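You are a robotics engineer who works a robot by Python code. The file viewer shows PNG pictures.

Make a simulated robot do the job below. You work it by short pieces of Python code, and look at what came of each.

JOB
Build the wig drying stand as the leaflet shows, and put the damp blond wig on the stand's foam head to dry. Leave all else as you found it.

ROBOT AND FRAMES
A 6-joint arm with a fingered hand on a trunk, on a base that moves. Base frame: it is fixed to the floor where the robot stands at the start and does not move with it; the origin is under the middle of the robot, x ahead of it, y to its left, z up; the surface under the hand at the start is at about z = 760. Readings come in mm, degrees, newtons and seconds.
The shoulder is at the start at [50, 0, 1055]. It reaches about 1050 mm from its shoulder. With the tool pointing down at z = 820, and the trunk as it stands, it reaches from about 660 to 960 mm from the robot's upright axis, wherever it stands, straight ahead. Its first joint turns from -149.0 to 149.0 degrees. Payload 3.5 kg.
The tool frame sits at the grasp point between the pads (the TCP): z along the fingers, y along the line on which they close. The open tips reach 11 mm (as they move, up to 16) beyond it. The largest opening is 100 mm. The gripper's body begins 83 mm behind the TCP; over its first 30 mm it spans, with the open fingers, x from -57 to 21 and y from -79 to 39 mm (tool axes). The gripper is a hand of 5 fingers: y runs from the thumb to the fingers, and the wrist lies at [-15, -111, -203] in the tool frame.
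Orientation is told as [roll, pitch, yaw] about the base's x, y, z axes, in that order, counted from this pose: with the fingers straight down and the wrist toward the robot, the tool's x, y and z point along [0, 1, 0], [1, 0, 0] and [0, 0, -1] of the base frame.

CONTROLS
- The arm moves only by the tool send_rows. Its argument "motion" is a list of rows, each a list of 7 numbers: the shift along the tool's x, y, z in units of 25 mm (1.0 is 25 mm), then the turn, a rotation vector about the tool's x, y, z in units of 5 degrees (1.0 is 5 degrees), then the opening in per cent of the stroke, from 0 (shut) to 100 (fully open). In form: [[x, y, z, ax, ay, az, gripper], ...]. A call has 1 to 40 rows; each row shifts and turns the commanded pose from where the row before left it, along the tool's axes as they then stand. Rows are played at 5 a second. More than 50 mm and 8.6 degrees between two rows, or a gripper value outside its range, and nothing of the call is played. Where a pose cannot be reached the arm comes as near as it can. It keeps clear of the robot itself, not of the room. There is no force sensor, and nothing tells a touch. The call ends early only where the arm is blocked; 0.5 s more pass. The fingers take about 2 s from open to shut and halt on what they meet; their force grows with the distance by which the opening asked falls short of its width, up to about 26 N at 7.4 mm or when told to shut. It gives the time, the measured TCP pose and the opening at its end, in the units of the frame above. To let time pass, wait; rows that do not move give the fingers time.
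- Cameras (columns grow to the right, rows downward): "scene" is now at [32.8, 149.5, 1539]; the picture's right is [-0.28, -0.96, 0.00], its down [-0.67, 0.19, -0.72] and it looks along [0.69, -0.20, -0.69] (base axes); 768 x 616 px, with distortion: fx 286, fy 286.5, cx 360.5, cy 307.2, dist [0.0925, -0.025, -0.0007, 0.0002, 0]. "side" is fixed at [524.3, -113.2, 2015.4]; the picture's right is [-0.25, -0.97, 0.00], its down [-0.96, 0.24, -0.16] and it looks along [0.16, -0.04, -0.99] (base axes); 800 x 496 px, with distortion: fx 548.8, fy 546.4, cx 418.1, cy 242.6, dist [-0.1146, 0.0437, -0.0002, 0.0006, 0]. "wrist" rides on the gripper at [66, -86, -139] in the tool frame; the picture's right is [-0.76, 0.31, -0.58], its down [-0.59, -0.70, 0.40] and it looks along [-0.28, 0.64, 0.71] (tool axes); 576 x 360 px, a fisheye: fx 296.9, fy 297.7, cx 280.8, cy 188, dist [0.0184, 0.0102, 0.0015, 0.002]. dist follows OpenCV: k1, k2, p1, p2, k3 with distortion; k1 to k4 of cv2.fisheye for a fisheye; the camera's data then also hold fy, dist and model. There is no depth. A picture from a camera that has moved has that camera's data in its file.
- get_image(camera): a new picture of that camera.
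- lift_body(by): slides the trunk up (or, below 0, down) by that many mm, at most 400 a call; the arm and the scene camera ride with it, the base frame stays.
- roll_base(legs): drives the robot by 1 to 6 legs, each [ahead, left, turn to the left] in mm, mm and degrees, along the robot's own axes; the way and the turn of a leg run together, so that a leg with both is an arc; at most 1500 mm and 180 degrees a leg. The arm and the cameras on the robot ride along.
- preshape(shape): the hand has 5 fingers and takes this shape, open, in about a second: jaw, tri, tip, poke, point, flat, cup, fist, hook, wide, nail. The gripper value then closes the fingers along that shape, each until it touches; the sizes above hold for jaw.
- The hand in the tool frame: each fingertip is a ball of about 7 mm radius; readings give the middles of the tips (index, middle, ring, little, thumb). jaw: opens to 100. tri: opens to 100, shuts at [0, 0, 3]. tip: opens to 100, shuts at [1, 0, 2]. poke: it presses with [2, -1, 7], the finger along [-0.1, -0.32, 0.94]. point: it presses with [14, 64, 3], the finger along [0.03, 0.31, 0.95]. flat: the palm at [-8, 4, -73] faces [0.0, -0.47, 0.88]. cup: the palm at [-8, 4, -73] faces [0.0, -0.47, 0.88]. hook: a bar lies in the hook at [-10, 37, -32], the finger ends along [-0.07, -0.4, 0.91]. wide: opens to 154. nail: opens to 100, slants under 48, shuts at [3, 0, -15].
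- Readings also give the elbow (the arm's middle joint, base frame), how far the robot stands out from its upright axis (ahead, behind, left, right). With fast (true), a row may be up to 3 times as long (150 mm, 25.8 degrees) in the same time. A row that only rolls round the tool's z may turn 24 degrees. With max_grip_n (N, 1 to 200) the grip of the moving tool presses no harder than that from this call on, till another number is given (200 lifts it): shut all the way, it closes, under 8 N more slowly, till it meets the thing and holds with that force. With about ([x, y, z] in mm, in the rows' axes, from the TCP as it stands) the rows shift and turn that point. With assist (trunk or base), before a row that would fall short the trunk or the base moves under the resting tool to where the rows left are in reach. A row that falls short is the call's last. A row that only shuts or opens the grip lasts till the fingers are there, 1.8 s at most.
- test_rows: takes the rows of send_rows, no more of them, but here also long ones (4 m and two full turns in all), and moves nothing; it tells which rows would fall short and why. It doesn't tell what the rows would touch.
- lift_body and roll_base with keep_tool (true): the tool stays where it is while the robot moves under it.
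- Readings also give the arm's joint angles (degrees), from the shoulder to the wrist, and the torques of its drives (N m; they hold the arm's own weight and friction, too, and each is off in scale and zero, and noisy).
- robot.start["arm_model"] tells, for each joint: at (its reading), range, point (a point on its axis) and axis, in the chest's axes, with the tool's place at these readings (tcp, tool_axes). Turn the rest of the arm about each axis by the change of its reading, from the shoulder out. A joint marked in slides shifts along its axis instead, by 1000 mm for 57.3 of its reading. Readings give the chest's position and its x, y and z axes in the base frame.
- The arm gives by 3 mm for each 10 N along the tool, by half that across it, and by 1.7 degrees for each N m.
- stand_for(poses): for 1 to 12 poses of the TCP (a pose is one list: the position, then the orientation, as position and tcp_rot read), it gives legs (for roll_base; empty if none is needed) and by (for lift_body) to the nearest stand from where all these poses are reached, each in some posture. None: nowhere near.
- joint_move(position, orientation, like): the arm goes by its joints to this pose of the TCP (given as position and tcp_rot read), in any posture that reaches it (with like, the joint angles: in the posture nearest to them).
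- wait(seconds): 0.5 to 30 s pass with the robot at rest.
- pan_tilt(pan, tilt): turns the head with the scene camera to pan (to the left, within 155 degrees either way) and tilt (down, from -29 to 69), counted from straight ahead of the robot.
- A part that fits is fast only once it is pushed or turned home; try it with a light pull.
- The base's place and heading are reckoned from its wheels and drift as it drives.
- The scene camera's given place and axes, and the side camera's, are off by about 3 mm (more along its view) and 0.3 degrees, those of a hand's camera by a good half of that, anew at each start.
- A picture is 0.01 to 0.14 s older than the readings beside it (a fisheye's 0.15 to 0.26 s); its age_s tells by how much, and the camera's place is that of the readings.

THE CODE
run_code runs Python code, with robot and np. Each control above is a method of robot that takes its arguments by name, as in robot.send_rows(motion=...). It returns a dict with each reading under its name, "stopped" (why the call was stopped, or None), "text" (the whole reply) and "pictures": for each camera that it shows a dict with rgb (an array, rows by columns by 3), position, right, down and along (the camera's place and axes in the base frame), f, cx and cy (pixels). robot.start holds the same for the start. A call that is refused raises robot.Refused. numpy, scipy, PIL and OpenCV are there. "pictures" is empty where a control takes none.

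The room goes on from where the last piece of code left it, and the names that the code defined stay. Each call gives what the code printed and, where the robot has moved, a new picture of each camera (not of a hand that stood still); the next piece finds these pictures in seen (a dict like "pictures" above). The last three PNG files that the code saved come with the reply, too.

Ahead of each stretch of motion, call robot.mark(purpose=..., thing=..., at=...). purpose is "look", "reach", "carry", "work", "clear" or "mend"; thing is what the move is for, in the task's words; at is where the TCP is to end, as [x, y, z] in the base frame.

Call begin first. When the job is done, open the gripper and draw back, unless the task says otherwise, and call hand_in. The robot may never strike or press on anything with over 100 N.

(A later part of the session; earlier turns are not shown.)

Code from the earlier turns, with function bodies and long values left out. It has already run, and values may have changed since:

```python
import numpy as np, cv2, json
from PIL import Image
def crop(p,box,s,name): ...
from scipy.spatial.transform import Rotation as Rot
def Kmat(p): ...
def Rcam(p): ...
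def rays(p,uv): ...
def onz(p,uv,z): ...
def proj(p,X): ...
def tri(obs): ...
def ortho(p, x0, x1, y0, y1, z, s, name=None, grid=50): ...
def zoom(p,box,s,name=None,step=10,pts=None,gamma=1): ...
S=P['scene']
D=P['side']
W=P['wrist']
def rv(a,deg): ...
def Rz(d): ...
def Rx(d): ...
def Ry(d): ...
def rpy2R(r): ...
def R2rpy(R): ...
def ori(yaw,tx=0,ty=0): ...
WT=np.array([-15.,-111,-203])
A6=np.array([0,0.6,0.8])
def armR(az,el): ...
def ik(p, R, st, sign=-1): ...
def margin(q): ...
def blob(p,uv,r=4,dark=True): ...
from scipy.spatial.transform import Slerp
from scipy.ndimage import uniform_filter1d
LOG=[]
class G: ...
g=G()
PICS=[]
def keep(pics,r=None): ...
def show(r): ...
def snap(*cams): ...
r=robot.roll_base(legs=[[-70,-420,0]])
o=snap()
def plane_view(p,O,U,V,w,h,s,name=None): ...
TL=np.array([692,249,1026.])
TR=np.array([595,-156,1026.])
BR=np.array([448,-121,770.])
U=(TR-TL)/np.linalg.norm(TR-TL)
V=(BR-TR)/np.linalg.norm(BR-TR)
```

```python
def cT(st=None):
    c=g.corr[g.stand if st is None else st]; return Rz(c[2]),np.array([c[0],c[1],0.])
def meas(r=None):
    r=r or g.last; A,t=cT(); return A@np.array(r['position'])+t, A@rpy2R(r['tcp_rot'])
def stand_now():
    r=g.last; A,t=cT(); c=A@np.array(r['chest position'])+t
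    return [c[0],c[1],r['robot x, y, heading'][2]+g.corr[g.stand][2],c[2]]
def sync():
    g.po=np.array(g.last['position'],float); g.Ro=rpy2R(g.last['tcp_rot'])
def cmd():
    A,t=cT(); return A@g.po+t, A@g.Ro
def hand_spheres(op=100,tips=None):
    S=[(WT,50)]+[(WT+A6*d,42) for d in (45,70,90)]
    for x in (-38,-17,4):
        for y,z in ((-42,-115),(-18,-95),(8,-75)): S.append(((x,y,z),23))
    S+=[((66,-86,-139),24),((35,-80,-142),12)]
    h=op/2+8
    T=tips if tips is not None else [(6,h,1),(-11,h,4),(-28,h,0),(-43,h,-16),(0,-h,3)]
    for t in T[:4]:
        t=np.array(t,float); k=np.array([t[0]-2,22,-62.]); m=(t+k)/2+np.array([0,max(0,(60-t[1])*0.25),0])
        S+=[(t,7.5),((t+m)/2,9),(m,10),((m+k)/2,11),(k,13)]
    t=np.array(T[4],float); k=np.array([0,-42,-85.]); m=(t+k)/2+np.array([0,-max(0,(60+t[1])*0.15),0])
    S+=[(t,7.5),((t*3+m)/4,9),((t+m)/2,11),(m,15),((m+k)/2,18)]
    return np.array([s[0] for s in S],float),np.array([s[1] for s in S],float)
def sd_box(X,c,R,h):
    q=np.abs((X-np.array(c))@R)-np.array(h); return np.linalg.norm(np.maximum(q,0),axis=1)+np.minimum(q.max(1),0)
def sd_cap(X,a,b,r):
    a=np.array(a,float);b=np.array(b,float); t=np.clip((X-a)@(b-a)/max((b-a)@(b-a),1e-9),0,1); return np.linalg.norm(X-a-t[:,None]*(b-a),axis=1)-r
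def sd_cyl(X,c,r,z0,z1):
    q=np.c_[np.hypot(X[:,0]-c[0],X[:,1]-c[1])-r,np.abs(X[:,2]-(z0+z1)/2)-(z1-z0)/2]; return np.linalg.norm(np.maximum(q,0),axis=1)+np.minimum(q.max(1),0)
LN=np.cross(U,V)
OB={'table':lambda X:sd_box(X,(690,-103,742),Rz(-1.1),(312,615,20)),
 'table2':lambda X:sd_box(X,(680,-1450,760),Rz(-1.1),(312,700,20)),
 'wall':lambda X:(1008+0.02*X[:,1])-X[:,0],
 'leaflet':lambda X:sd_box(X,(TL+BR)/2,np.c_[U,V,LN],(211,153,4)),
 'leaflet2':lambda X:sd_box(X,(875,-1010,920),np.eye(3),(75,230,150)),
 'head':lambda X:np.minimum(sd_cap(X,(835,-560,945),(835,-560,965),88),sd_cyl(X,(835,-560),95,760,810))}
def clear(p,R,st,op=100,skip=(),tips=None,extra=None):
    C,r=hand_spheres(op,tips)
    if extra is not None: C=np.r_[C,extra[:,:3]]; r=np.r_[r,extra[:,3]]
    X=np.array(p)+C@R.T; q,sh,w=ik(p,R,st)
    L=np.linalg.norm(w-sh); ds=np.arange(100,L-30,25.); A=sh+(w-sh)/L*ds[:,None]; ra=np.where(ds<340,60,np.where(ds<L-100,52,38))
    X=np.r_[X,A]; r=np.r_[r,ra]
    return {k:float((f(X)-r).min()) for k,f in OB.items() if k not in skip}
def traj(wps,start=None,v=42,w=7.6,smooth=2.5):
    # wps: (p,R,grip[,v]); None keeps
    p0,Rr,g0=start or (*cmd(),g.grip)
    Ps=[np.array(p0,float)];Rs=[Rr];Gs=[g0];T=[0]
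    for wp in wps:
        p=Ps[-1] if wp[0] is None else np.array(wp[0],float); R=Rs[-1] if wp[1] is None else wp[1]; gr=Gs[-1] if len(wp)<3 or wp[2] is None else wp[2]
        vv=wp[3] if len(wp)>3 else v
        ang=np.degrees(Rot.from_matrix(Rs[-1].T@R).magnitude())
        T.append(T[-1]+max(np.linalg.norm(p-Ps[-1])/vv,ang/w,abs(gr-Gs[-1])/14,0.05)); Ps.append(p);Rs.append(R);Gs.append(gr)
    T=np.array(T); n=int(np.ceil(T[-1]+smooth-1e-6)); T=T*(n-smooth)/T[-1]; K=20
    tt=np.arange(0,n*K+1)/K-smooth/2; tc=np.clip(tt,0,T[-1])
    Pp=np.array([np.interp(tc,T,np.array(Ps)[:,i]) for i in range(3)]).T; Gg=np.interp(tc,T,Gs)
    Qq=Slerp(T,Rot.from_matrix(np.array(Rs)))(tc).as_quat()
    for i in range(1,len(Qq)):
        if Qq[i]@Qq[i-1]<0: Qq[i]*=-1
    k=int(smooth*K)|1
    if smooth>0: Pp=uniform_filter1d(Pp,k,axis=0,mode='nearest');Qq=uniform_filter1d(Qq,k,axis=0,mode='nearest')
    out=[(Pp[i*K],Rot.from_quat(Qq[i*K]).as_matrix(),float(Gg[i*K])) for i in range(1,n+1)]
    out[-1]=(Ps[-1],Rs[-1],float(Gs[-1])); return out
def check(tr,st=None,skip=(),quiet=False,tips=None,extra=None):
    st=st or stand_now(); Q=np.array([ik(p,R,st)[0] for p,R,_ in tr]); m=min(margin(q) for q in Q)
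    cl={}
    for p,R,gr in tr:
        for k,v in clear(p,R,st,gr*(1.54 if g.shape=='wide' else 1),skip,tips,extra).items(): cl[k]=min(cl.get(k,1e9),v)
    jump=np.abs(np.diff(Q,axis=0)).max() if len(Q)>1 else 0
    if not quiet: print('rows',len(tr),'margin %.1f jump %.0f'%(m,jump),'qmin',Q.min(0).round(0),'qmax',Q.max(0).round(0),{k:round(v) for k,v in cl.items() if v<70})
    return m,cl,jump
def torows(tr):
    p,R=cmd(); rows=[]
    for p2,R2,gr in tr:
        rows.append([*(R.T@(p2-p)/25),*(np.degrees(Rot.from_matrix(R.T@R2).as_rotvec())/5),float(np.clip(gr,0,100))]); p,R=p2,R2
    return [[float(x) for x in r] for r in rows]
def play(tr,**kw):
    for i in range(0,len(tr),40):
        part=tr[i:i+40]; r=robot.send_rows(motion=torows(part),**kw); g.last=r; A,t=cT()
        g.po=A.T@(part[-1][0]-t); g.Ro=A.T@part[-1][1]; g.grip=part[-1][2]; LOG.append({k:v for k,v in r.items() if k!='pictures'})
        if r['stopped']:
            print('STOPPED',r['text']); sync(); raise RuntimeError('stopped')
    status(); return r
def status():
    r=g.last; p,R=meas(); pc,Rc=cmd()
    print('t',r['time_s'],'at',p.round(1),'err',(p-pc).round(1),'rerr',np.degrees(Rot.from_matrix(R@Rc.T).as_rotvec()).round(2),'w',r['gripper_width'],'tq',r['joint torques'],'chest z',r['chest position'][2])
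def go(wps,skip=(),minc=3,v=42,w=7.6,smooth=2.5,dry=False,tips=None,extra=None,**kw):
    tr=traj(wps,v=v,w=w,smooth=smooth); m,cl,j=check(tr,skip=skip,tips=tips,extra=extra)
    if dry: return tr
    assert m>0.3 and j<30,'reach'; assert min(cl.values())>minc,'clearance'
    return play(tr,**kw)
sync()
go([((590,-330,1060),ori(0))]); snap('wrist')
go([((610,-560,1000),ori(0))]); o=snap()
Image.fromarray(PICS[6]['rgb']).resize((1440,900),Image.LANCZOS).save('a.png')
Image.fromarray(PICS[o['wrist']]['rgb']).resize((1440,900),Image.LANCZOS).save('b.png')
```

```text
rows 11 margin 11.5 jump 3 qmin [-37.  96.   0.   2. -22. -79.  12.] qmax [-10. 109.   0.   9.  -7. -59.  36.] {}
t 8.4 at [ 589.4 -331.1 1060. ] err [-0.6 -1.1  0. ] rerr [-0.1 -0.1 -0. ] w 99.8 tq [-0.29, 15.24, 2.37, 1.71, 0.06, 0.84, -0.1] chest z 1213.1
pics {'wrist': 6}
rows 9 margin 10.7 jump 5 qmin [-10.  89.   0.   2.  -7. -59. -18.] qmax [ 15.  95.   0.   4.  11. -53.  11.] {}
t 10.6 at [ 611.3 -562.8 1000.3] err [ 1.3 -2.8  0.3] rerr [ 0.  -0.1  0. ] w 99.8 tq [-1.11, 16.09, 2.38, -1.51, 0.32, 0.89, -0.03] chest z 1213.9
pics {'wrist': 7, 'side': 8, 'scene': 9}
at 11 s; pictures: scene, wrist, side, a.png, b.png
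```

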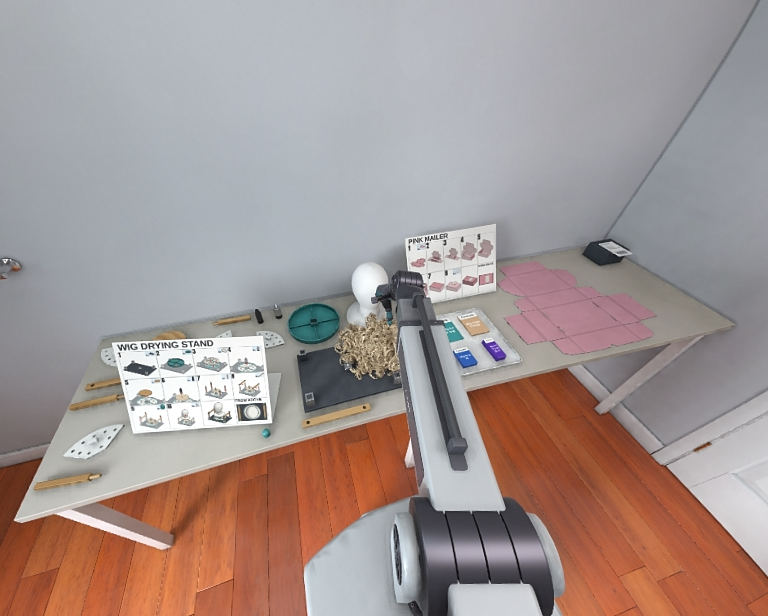

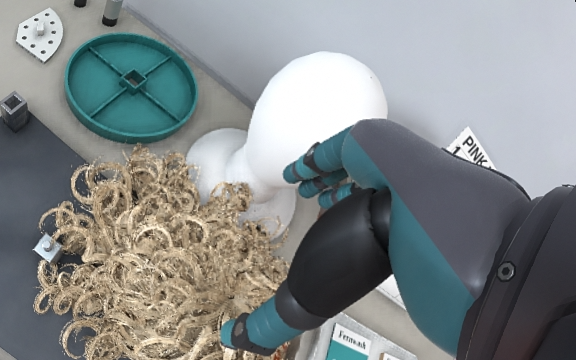

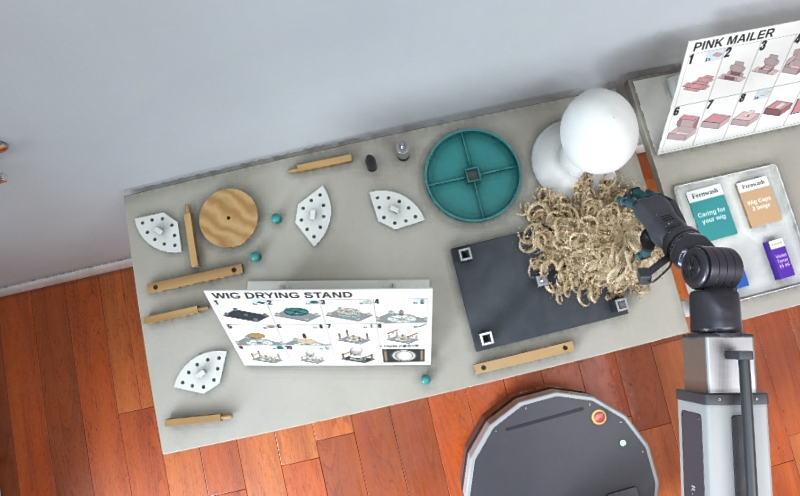

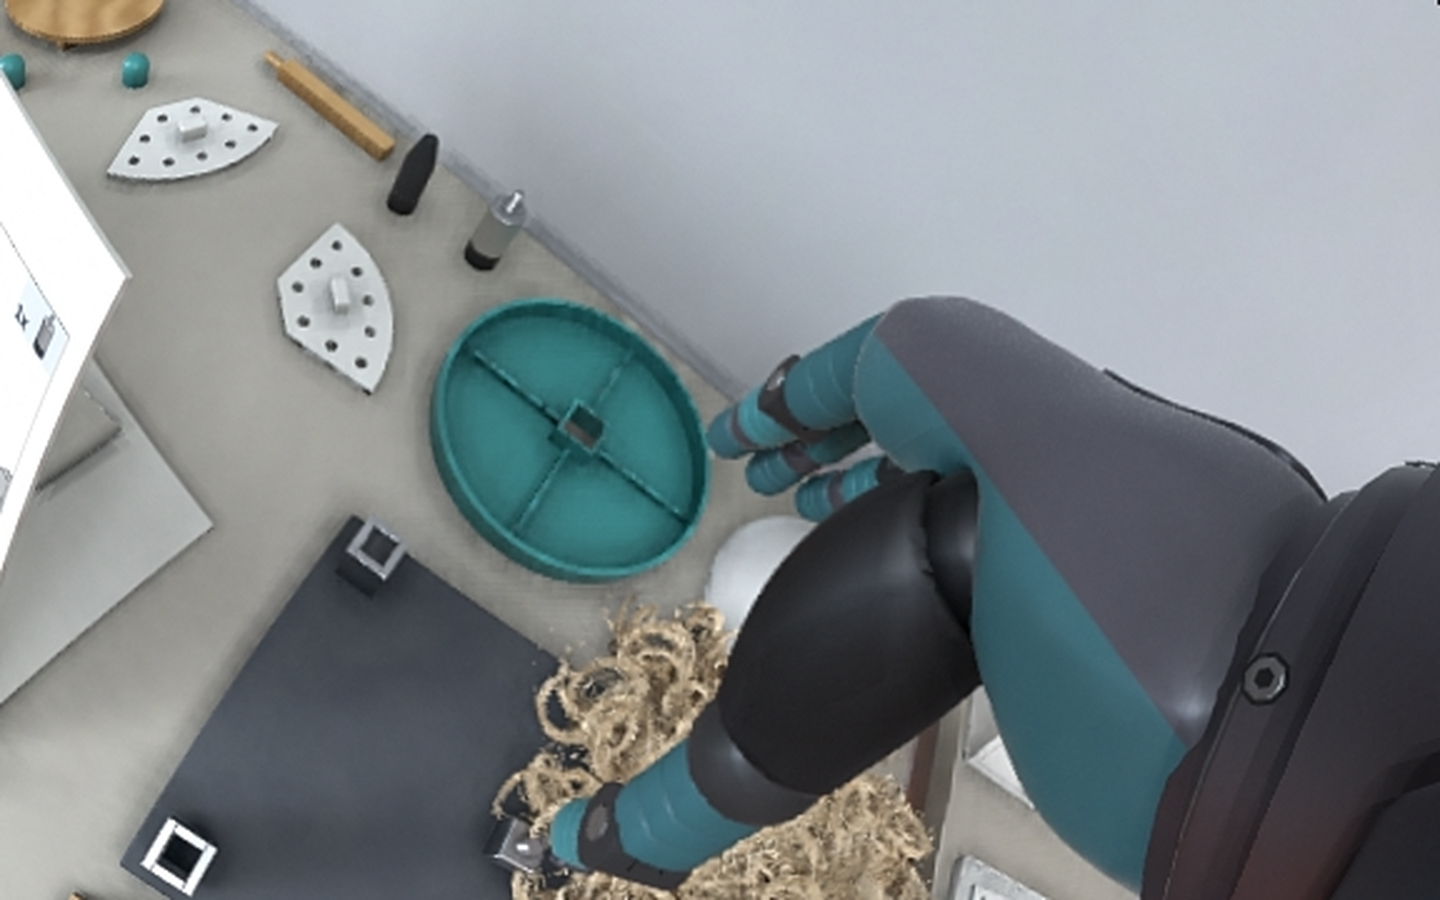

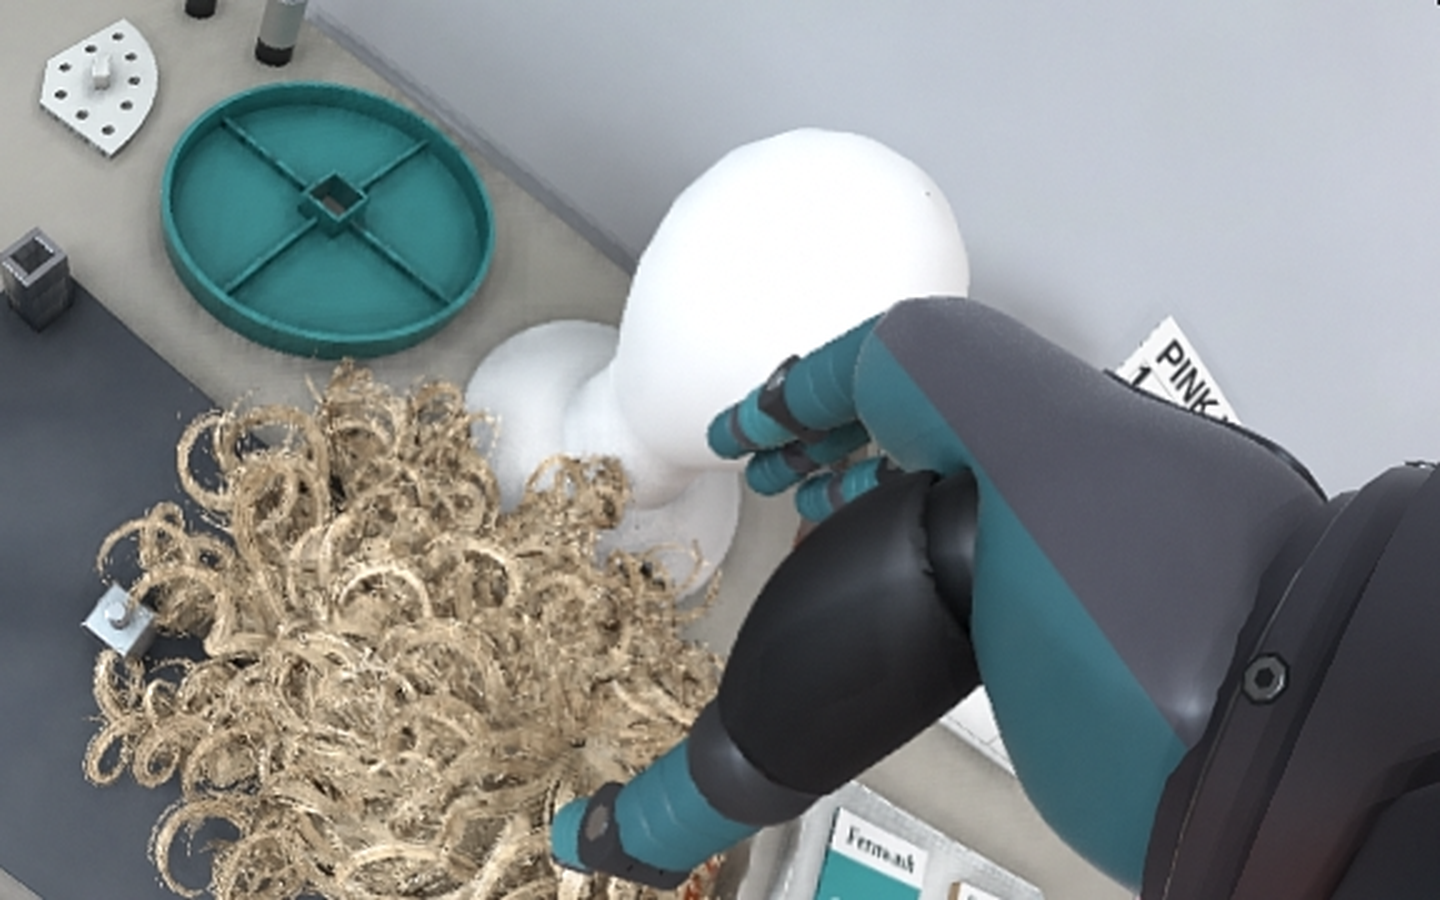

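```python
from scipy.optimize import least_squares
from scipy.sparse import lil_matrix
status()
g.cal={'side':np.zeros(6),'wrist':np.zeros(6),'scene':np.zeros(6)}; g.pn={}
def adj(p,cal,corr,pn=None):
    q=dict(p); Rc=Rcam(p).T; u,_,vt=np.linalg.svd(Rc); Rc=u@vt; o=np.array(p['position'],float)
    o=o+Rc@cal[3:]; Rc=Rc@Rot.from_rotvec(np.radians(cal[:3])).as_matrix()
    if p['cam']!='side':
        if pn is not None: o=o+pn[3:]; Rc=Rot.from_rotvec(np.radians(pn[:3])).as_matrix()@Rc
        A=Rz(corr[2]) if corr[2] else np.eye(3); o=A@o+np.array([corr[0],corr[1],0]); Rc=A@Rc
    q['position']=o; q['right'],q['down'],q['along']=Rc.T; return q
def pic(i,pn=True):
    p=PICS[i]; return adj(p,g.cal[p['cam']],g.corr[p['stand']],g.pn.get(i) if pn else None)
LM={}; OBS={}   # OBS[(pic,name)]=(uv,sigma)
def ba(verbose=True,sig_stand=8):
    names=sorted({n for _,n in OBS}); pics=sorted({i for i,_ in OBS}); stands=sorted({PICS[i]['stand'] for i in pics if PICS[i]['cam']!='side'}-{0})
    mv=[i for i in pics if PICS[i]['cam']!='side']
    ix={};x0=[];pr=[];ps=[]
    def add(k,v,p,s): ix[k]=slice(len(x0),len(x0)+len(v)); x0.extend(v); pr.extend(p); ps.extend(s)
    add('side',g.cal['side'],[0]*6,[.3]*3+[3,3,6]); add('scene',g.cal['scene'],[0]*6,[.3]*3+[3,3,6]); add('wrist',g.cal['wrist'],[0]*6,[.18]*3+[1.5,1.5,2.5])
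    for s in stands: add(('st',s),g.corr[s],g.corr[s],[50,50,3])
    for i in mv: add(('pn',i),g.pn.get(i,np.zeros(6)),[0]*6,[.07]*3+[.5]*3)
    for n in names: add(('lm',n),LM[n],LM[n],[100]*3)
    x0=np.array(x0,float);pr=np.array(pr,float);ps=np.array(ps,float)
    byp={i:[n for j,n in OBS if j==i] for i in pics}
    def cam(x,i):
        p=PICS[i]; return adj(p,x[ix[p['cam']]],x[ix[('st',p['stand'])]] if ('st',p['stand']) in ix else np.zeros(3),x[ix[('pn',i)]] if ('pn',i) in ix else None)
    UV={i:np.array([OBS[i,n][0] for n in byp[i]]) for i in pics}; SG={i:np.array([OBS[i,n][1] for n in byp[i]])[:,None] for i in pics}
    LI={i:np.array([np.arange(ix['lm',n].start,ix['lm',n].stop) for n in byp[i]]) for i in pics}
    def res(x,i): return ((proj(cam(x,i),x[LI[i]]).reshape(-1,2)-UV[i])/SG[i]).ravel()
    x=x0.copy()
    for it in range(6):
        H=np.diag(1/ps**2); b=-(x-pr)/ps**2
        for i in pics:
            p=PICS[i]; r0=res(x,i); cols=list(range(ix[p['cam']].start,ix[p['cam']].stop))
            for k in (('st',p['stand']),('pn',i)):
                if k in ix and p['cam']!='side': cols+=list(range(ix[k].start,ix[k].stop))
            J=np.zeros((len(r0),len(cols)+LI[i].size))
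            for a,c in enumerate(cols):
                xx=x.copy(); xx[c]+=1e-3; J[:,a]=(res(xx,i)-r0)/1e-3
            for d in range(3):
                xx=x.copy(); xx[LI[i][:,d]]+=1e-3; dr=(res(xx,i)-r0)/1e-3
                for a in range(len(LI[i])): J[2*a:2*a+2,len(cols)+3*a+d]=dr[2*a:2*a+2]
            cols=np.array(cols+list(LI[i].ravel())); w=1/(1+(np.repeat(np.hypot(r0[::2],r0[1::2]),2)/(3 if it>1 else 30))**2)
            H[np.ix_(cols,cols)]+=J.T@(J*w[:,None]); b[cols]-=J.T@(w*r0)
        x=x+np.linalg.solve(H,b)
    sd=np.sqrt(np.diag(np.linalg.inv(H)))
    for k in g.cal: g.cal[k]=x[ix[k]].copy()
    for s in stands: g.corr[s]=x[ix['st',s]].copy()
    for i in mv: g.pn[i]=x[ix['pn',i]].copy()
    for n in names: LM[n]=x[ix['lm',n]].copy()
    if verbose:
        for k in g.cal: print(k,g.cal[k],'sd',sd[ix[k]])
        for s in stands[-3:]: print('stand',s,g.corr[s],sd[ix['st',s]])
        for i in pics[-12:]:
            e=np.linalg.norm(res(x,i).reshape(-1,2)*SG[i],axis=1); print(' pic',i,PICS[i]['cam'],len(e),'rms %.2f'%np.sqrt((e**2).mean()),'pn',g.pn.get(i),[(n,round(v,1)) for n,v in zip(byp[i],e) if v>1.2])
# holes from the side picture
holes_o={'q1':[(987,295),(1023,305),(1057,327),(1083,357),(1099,395),(1063,401),(1023,398),(991,371),(984,331)],
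'q2':[(791,234),(794,274),(786,314),(766,349),(737,376),(719,345),(706,306),(721,266),(756,246)],
'q3':[(244,283),(207,268),(175,243),(153,211),(141,171),(178,169),(216,175),(247,207),(249,247)],
'q4':[(181,761),(209,732),(244,712),(284,705),(324,708),(312,743),(291,777),(250,792),(212,779)],
'r2':[(149,413),(437,422)],'r1':[(1193,958),(1482,964)],'dh':[(454,233)]}
zz={'q':766,'r':773,'d':780}
for k,L in holes_o.items():
    for j,(c,r_) in enumerate(L):
        uv=blob(PICS[2],proj(PICS[2],(1050-r_/1.5,560-c/1.5,760)),3); n=f'{k}_{j}'; OBS[2,n]=(uv,0.15); LM[n]=onz(PICS[2],uv,zz[k[0]])
for i,nm in ((1,'a'),(3,'b'),(6,'c')):
    zoom(PICS[i],(0,0,330,360),3,nm+'.png',0,pts=proj(pic(i),list(LM.values())))
```

```text
t 10.6 at [ 611.3 -562.8 1000.3] err [ 1.3 -2.8  0.3] rerr [ 0.  -0.1  0. ] w 99.8 tq [-1.11, 16.09, 2.38, -1.51, 0.32, 0.89, -0.03] chest z 1213.9
at 11 s; pictures: a.png, b.png, c.png
```

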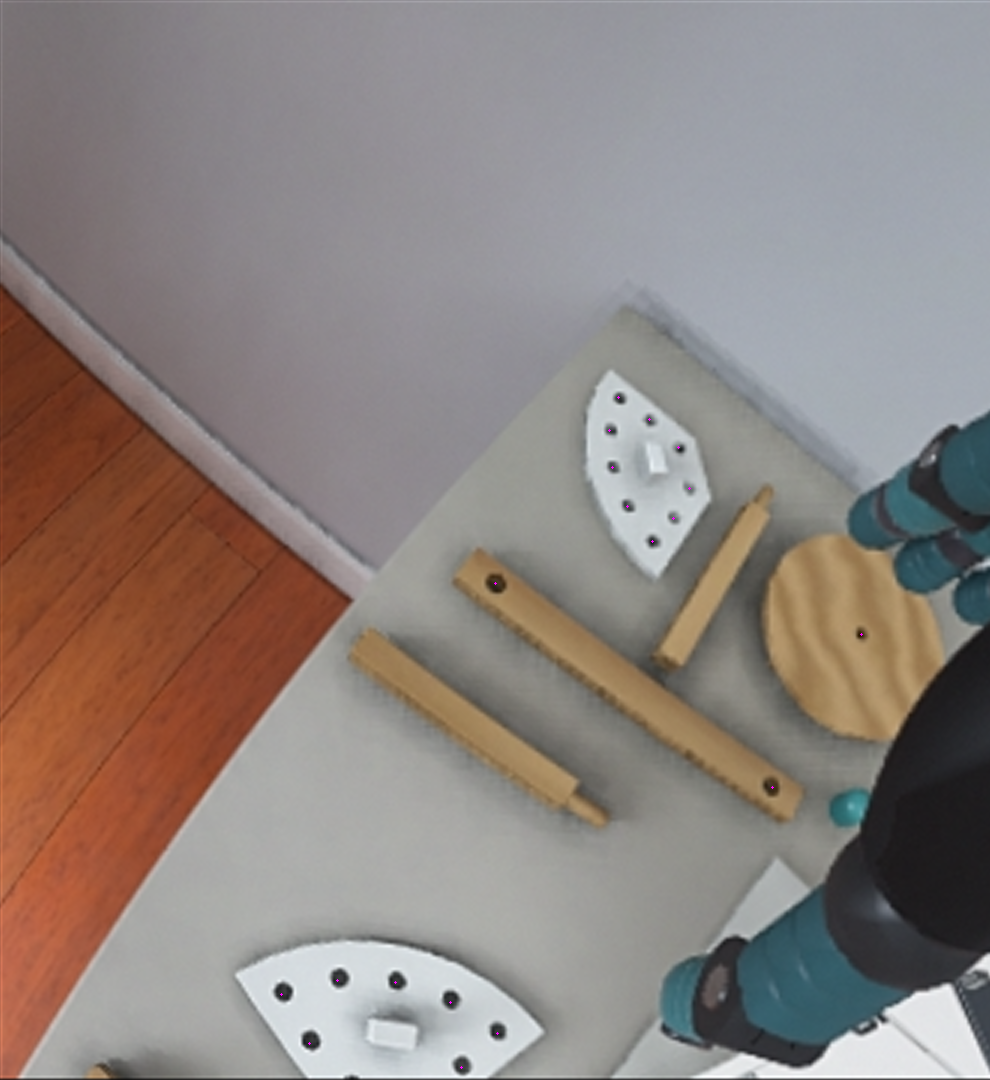

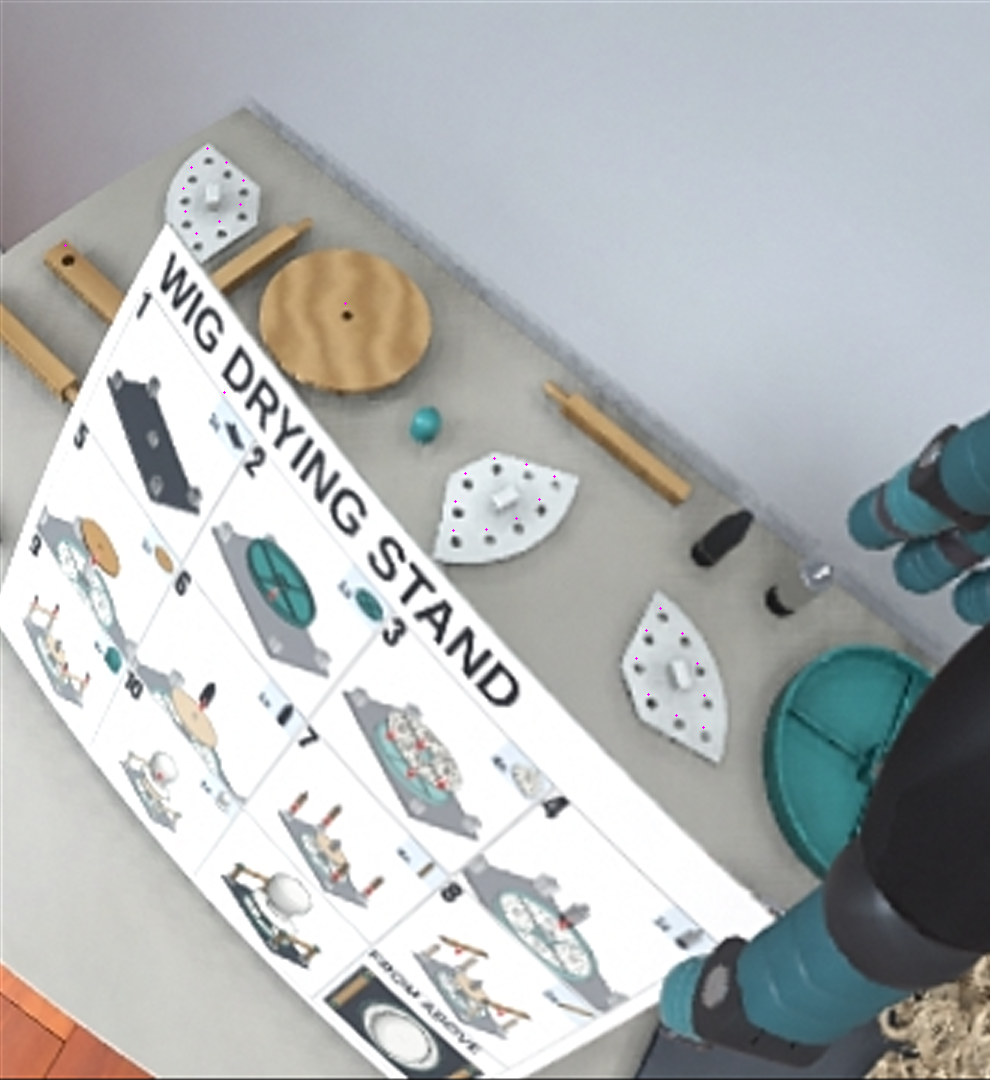

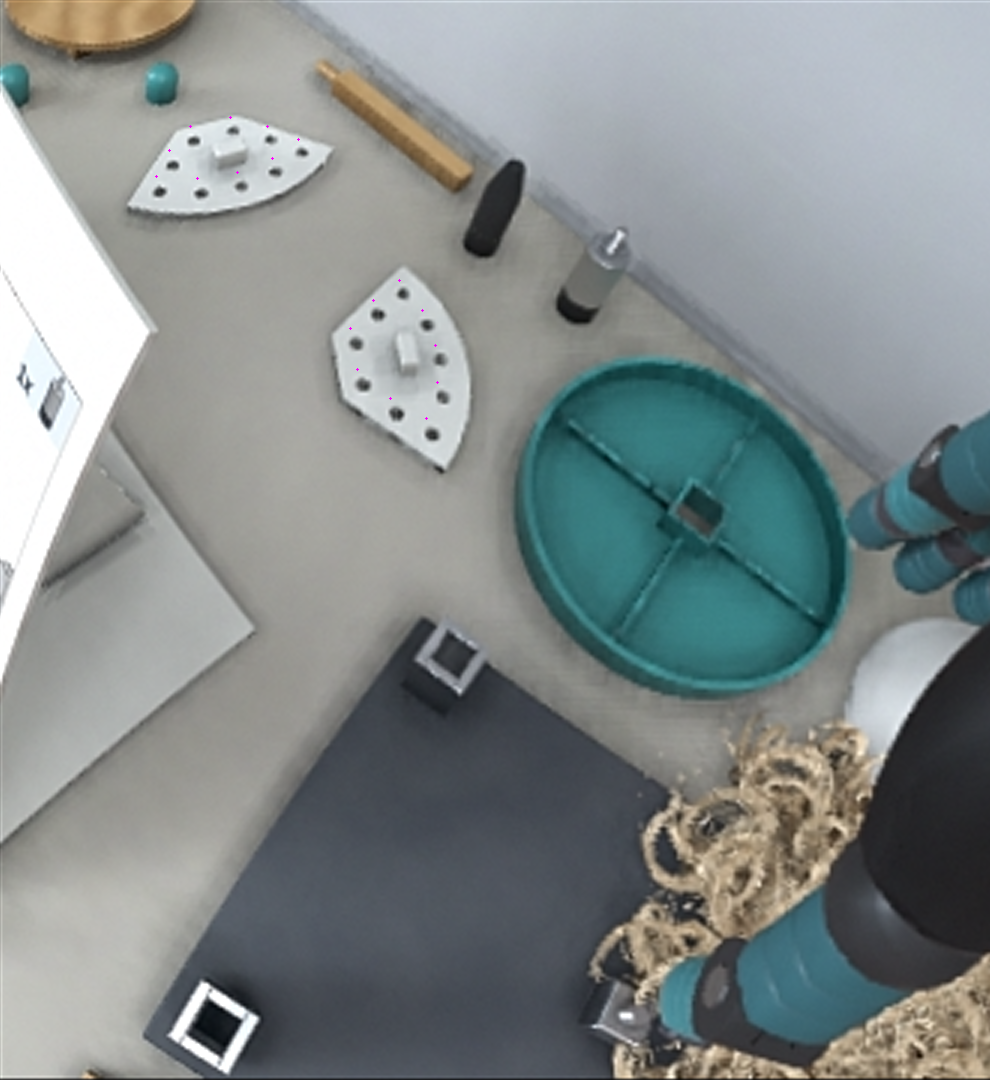

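```python
from scipy.ndimage import map_coordinates,gaussian_filter
def match(i,grp,search=7,only=None,rmm=3.6,shift=(0,0)):
    p=pic(i); ns=[n for n in LM if n.startswith(grp+'_') and (only is None or int(n.split('_')[1]) in only)]
    X=np.array([LM[n] for n in ns]); uv=proj(p,X).reshape(-1,2)+shift; H,Wd=p['rgb'].shape[:2]
    rad=rmm*p['f']/np.linalg.norm(X-p['position'],axis=1).mean(); gr=p['rgb'].astype(float).mean(2)
    dog=gaussian_filter(gr,rad*1.6+0.5)-gaussian_filter(gr,rad*0.6)
    best=max((np.clip(map_coordinates(dog,[uv[:,1]+b,uv[:,0]+a],order=1),-10,40).sum(),a,b) for a in np.arange(-search,search+.1,.5) for b in np.arange(-search,search+.1,.5))
    k=0
    for n,u in zip(ns,uv+best[1:]):
        R=rad*1.25+1.6
        if R+4<u[0]<Wd-R-4 and R+4<u[1]<H-R-4:
            try: b=blob(p,u,R)
            except Exception: continue
            if np.linalg.norm(b-u)<max(1.5,rad*.6): OBS[i,n]=(b,0.2+0.04*rad); k+=1
    print('match',i,grp,k,'of',len(ns),np.round(best,1))
for grp in ('q3','q4','r2','dh'): match(1,grp,3)
for grp in ('q1','q2','q3','dh'): match(3,grp)
match(3,'r2',only=[0]); match(6,'q1'); match(6,'q2'); match(7,'q1',10)
match(0,'r1',3); match(0,'q4',3,only=[0,1,2,3,7,8]); match(9,'r1',5); match(9,'q4',5); match(9,'q1',5,only=[0,1,2,3,4,5])
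ba()
def tiles(items,name,s=10,h=20):
    ims=[]
    for i,c in items:
        p=pic(i); u=np.round(proj(p,c) if len(c)==3 else c).astype(int); im=zoom(p,(u[0]-h,u[1]-h,u[0]+h,u[1]+h),s,None,5 if s>8 else 10); cv2.putText(im,str(i),(5,im.shape[0]-8),0,0.7,(0,255,0),2); ims.append(im)
    nc=min(len(ims),max(1,1600//ims[0].shape[1]))
    while len(ims)%nc: ims.append(np.zeros_like(ims[0]))
    Image.fromarray(np.vstack([np.hstack(ims[k:k+nc]) for k in range(0,len(ims),nc)])).save(name)
tiles([(6,(150,219)),(6,(71,341)),(6,(208,338)),(7,(20,103)),(7,(47,248)),(6,(231,170)),(7,(134,80)),(2,(465,254)),(2,(486,338)),(2,(541,281)),(2,(621,304)),(2,(472,174))],'a.png')
```

```text
match 1 q3 9 of 9 [356.3   0.5   0.5]
match 1 q4 0 of 9 [280.    2.5   0. ]
match 1 r2 2 of 2 [80.   0.5  0.5]
match 1 dh 1 of 1 [40.   0.5  0.5]
match 3 q1 9 of 9 [357.5   0.5   2.5]
match 3 q2 9 of 9 [355.2   0.5   3.5]
match 3 q3 9 of 9 [360.   1.   4.]
match 3 dh 1 of 1 [40.   1.5  4.5]
match 3 r2 1 of 1 [40.   2.   5.5]
match 6 q1 9 of 9 [360.    2.5   5. ]
match 6 q2 9 of 9 [360.   2.   5.]
match 7 q1 2 of 9 [360.    2.5   4.5]
match 0 r1 2 of 2 [80.  0. -2.]
match 0 q4 6 of 6 [240.    1.   -1.5]
match 9 r1 2 of 2 [80.  3. -1.]
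match 9 q4 9 of 9 [360.    4.   -0.5]
match 9 q1 5 of 6 [206.5   1.5  -1. ]
side [ 0.12  0.02  0.02 -1.03  0.4   3.43] sd [0.14 0.12 0.14 2.54 2.65 2.74]
wrist [ 0.07 -0.15  0.11  1.01 -0.16 -0.64] sd [0.13 0.14 0.11 1.4  1.41 2.18]
scene [-0.28  0.07  0.09 -0.91  2.57  1.48] sd [0.15 0.12 0.15 2.09 2.62 2.84]
stand 1 [ 5.02  7.63 -0.2 ] [1.51 2.06 0.1 ]
 pic 0 scene 8 rms 0.11 pn [-0.01  0.04 -0.01 -0.1  -0.01 -0.05] []
 pic 1 wrist 12 rms 0.21 pn [-0.02  0.04  0.02  0.1  -0.02 -0.3 ] []
 pic 2 side 41 rms 0.06 pn None []
 pic 3 wrist 29 rms 0.17 pn [ 0.05 -0.04 -0.02 -0.14 -0.26  0.5 ] []
 pic 6 wrist 18 rms 0.14 pn [ 0.02  0.01  0.02  0.02  0.3  -0.07] []
 pic 7 wrist 2 rms 0.07 pn [-0.02 -0.   -0.01  0.06 -0.09 -0.04] []
 pic 9 scene 16 rms 0.16 pn [ 0.01 -0.02  0.    0.07  0.05 -0.01] []
at 11 s; pictures: a.png
```

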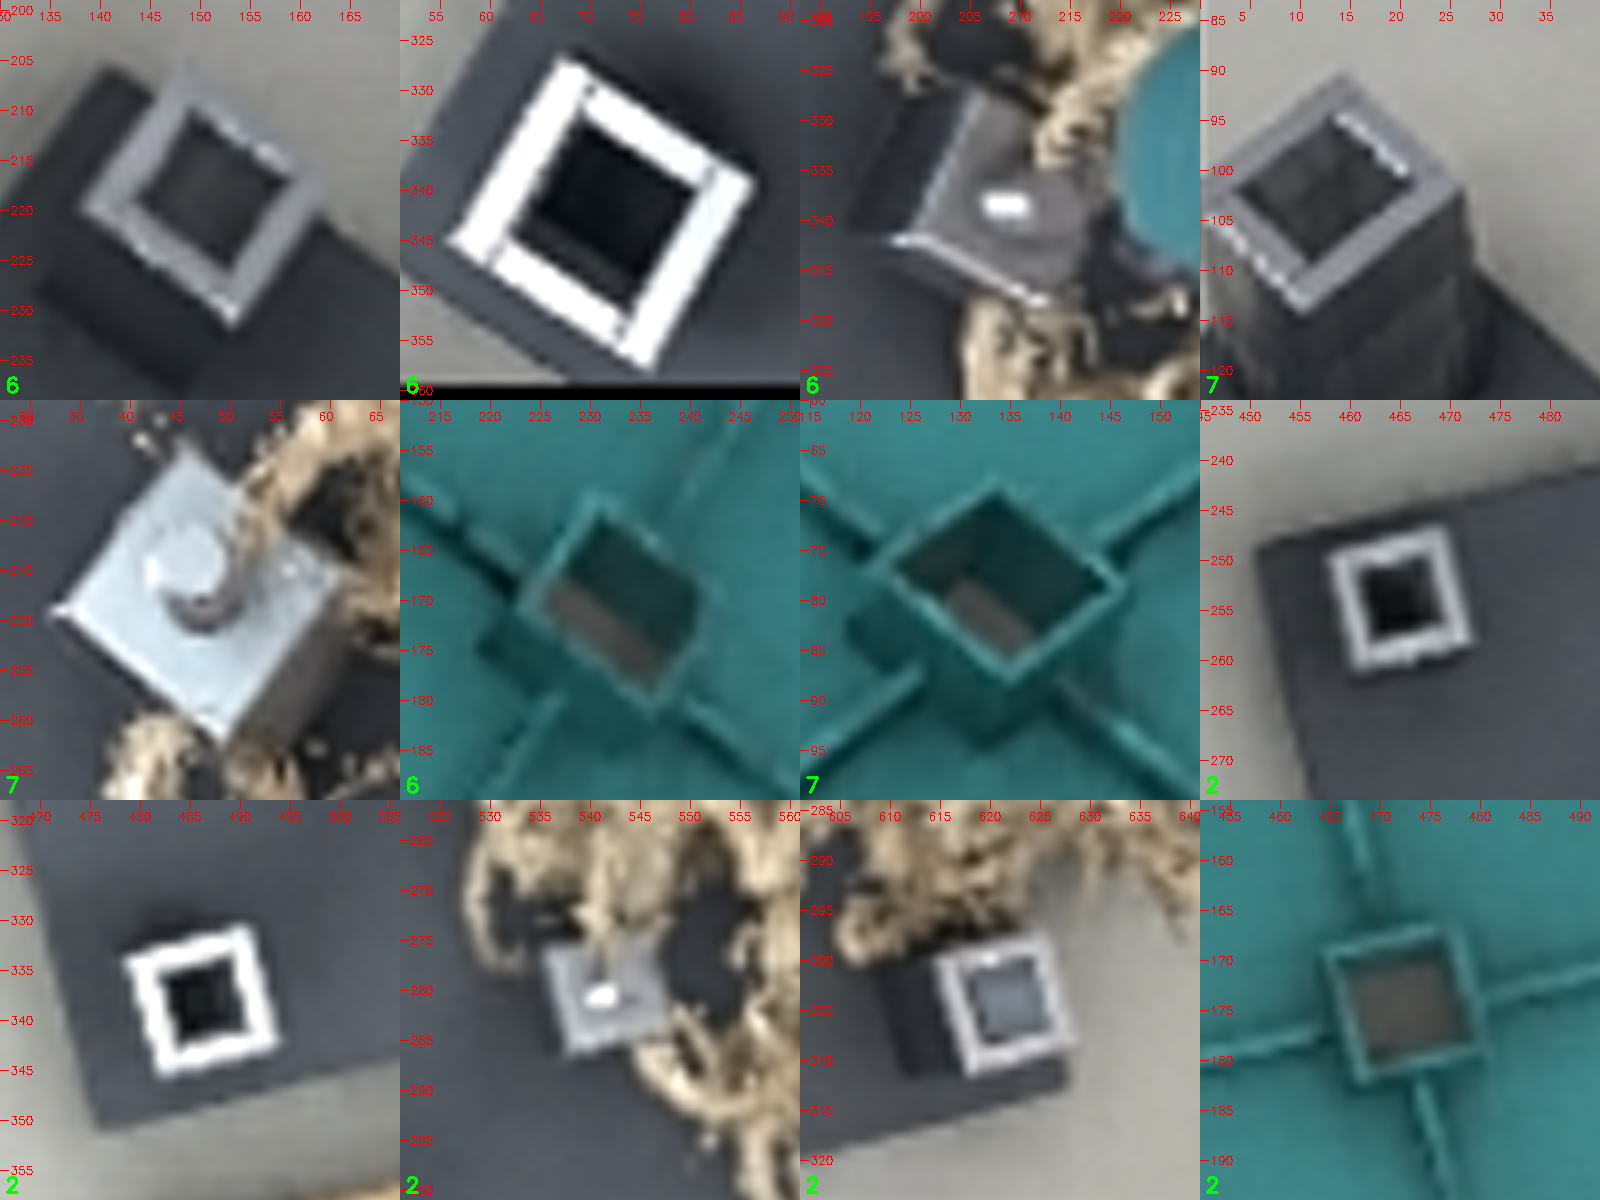

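```python
def addq(i,name,pts,z=815,sig=0.5):
    for k,u in zip('abcd',pts):
        if u is None: continue
        n=name+'.'+k; OBS[i,n]=(np.array(u,float),sig)
        if n not in LM: LM[n]=onz(pic(i),u,z)
addq(6,'BL',[(148.8,205.8),(163,218.2),(153.2,231.5),(138,219.8)]); addq(6,'FL',[(67.8,326.8),(86.3,339.2),(75.8,358),(55.5,345)])
addq(7,'BL',[(14,90.3),(26.3,101.5),(10.5,114.3),None]); addq(7,'PG',[(45.3,233),(61.3,245.5),(49.5,262.2),(32.5,249)],800); addq(6,'PG',[(205.5,326.5),None,(214,349.3),(198.5,342)])
addq(2,'BL',[(457.8,249.3),(469.3,246.3),(472.3,258.3),(460.7,261.3)],sig=.3); addq(2,'FL',[(478.6,333.7),(490.7,330.5),(493.7,342.6),(481.8,345.7)],sig=.3)
addq(2,'PG',[(535.3,275.8),None,(548,283.8),(537.8,286.5)],sig=.3); addq(2,'FR',[(614.3,299.7),(625.3,296.8),(628.5,308.7),(617.8,311.5)],sig=.3)
addq(6,'HB',[(230.3,158.8),(242.8,168.2),(236.3,181.5),(222.5,171.2)],785); addq(7,'HB',[(133.3,68.3),(146.8,78.3),(134.8,88.5),(121,77.2)]); addq(2,'HB',[(464,169),(478,166.2),(481.3,179.7),(467.3,182.8)],sig=.3)
match(1,'q4',3,rmm=4.6); match(7,'q1',3,rmm=4.2)
ba()
for nm in ('BL','FL','FR','PG','HB'):
    X=np.array([LM[nm+'.'+k] for k in 'abcd']); print(nm,X.mean(0),np.linalg.norm(X-np.roll(X,1,0),axis=1),X[:,2])
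for k in ('q1','q2','q3','q4','r1','r2','dh'): print(k,np.mean([LM[n] for n in LM if n.startswith(k+'_')],0))
def sweep(ids,x0,x1,y0,y1,zs,s=1,win=9):
    best=None
    for z in zs:
        I=[gaussian_filter(ortho(pic(i),x0,x1,y0,y1,z,s,grid=0).astype(float).mean(2),1.2*s) for i in ids]
        I=[a-gaussian_filter(a,6*s) for a in I]
        c=gaussian_filter(I[0]*I[1],win*s)/np.sqrt(gaussian_filter(I[0]**2,win*s)*gaussian_filter(I[1]**2,win*s)+1e-6)
        if best is None: best=c; Z=np.full(c.shape,float(z))
        m=c>best; Z[m]=z; best=np.maximum(best,c)
    return Z,best
Z,C=sweep([4,7],460,800,-740,-380,np.arange(760,910,3))
print('   y',np.arange(-390,-740,-20))
for r_ in range(10,340,20): print(800-r_,' '.join('%4d'%Z[r_,c] if C[r_,c]>0.45 else '   .' for c in range(10,360,20)))
ortho(pic(4),440,820,-760,-360,835,3,'a.png'); ortho(pic(7),440,820,-760,-360,835,3,'b.png')
```

```text
match 1 q4 0 of 9 [311.8   1.   -0.5]
match 7 q1 8 of 9 [360.    1.   -0.5]
side [ 0.12  0.16  0.11 -1.81  0.48  2.06] sd [0.14 0.1  0.12 2.48 2.58 2.58]
wrist [-0.03 -0.05  0.1   0.99 -0.07 -0.13] sd [0.12 0.13 0.11 1.4  1.4  2.14]
scene [-0.27  0.16  0.1  -0.56  2.44  0.6 ] sd [0.15 0.11 0.15 2.07 2.62 2.77]
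stand 1 [ 4.91  7.37 -0.19] [1.47 2.   0.1 ]
 pic 0 scene 8 rms 0.11 pn [-0.02  0.03 -0.01 -0.09 -0.04 -0.05] []
 pic 1 wrist 12 rms 0.24 pn [-0.02  0.05  0.02  0.08 -0.01 -0.36] []
 pic 2 side 60 rms 0.16 pn None []
 pic 3 wrist 29 rms 0.18 pn [ 0.04 -0.05 -0.02 -0.3  -0.42  0.8 ] []
 pic 6 wrist 33 rms 0.50 pn [ 0.02  0.01 -0.02  0.14  0.34 -0.23] [('BL.b', np.float64(1.7)), ('HB.b', np.float64(1.8))]
 pic 7 wrist 19 rms 0.32 pn [-0.03 -0.01  0.    0.11  0.01 -0.14] []
 pic 9 scene 16 rms 0.16 pn [ 0.02 -0.02  0.    0.05  0.06  0.  ] []
BL [ 667.18 -258.56  811.99] [27.23 26.1  26.58 26.38] [811.67 811.66 811.49 813.13]
FL [ 476.48 -255.11  807.63] [28.36 28.83 27.01 27.38] [799.68 812.06 808.06 810.7 ]
FR [ 471.26 -564.45  815.87] [26.97 26.11 27.08 25.32] [815.83 815.89 815.9  815.85]
PG [ 568.94 -412.15  796.25] [23.85 24.73 22.39 24.07] [793.93 799.81 796.65 794.61]
HB [ 849.26 -329.62  776.67] [33.72 32.21 32.81 32.34] [774.95 778.59 777.64 775.51]
q1 [ 816.1  -132.06  760.44]
q2 [851.07  55.04 760.4 ]
q3 [906.13 421.72 760.05]
q4 [556.24 386.6  756.95]
r1 [ 411.74 -331.6   767.66]
r2 [772.79 358.83 766.33]
dh [891.91 249.28 775.69]
   y [-390 -410 -430 -450 -470 -490 -510 -530 -550 -570 -590 -610 -630 -650 -670 -690 -710 -730]
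790  778    .  862  862  907  766  829  829  826  823  823  766    .    .  883    .    .    .
770    .  895    .    .    .    .  841  823  826  823    .    .    .    .    .    .    .    .
750  859    .    .  856  787    .    .    .    .    .  805  796  793    .    .    .    .    .
730    .  841  760  790  793    .  799    .    .    .    .    .    .    .    .    .    .    .
710    .    .    .    .  799  802  802    .    .    .    .    .    .    .    .    .    .    .
690    .    .    .  802  808    .    .    .    .    .    .    .    .    .    .    .    .  799
670    .  799  802  805  808    .    .  853  859  862  865  859    .    .    .    .    .    .
650  796  790  799  799  805    .    .  856  865    .  871  862  865    .    .    .    .    .
630  799  793  793  799  799  832    .  859  868    .    .    .    .    .  844  892  886    .
610  799  799  799  799    .    .    .  859  862  865  859  853    .    .    .  898  892    .
590  796  799  799  796  799  817    .  862  862  865  862  853    .    .    .    .    .    .
570  793  796  796  793  802    .    .  841  862  865  859  850  841  829    .    .    .    .
550  793  793  796  799  799  796    .  826  838    .  865  859    .    .    .    .    .    .
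530  886  796  790  793  796  796  799    .    .    .    .    .    .    .    .    .    .    .
510    .  868  787  787  802  802  799  796    .    .    .    .    .    .    .    .    .    .
490  868    .  787  784  802  802  847    .    .    .    .    .    .    .    .    .    .    .
470    .    .    .    .    .    .    .    .    .    .    .    .    .    .    .    .    .    .
at 11 s; pictures: a.png, b.png
```

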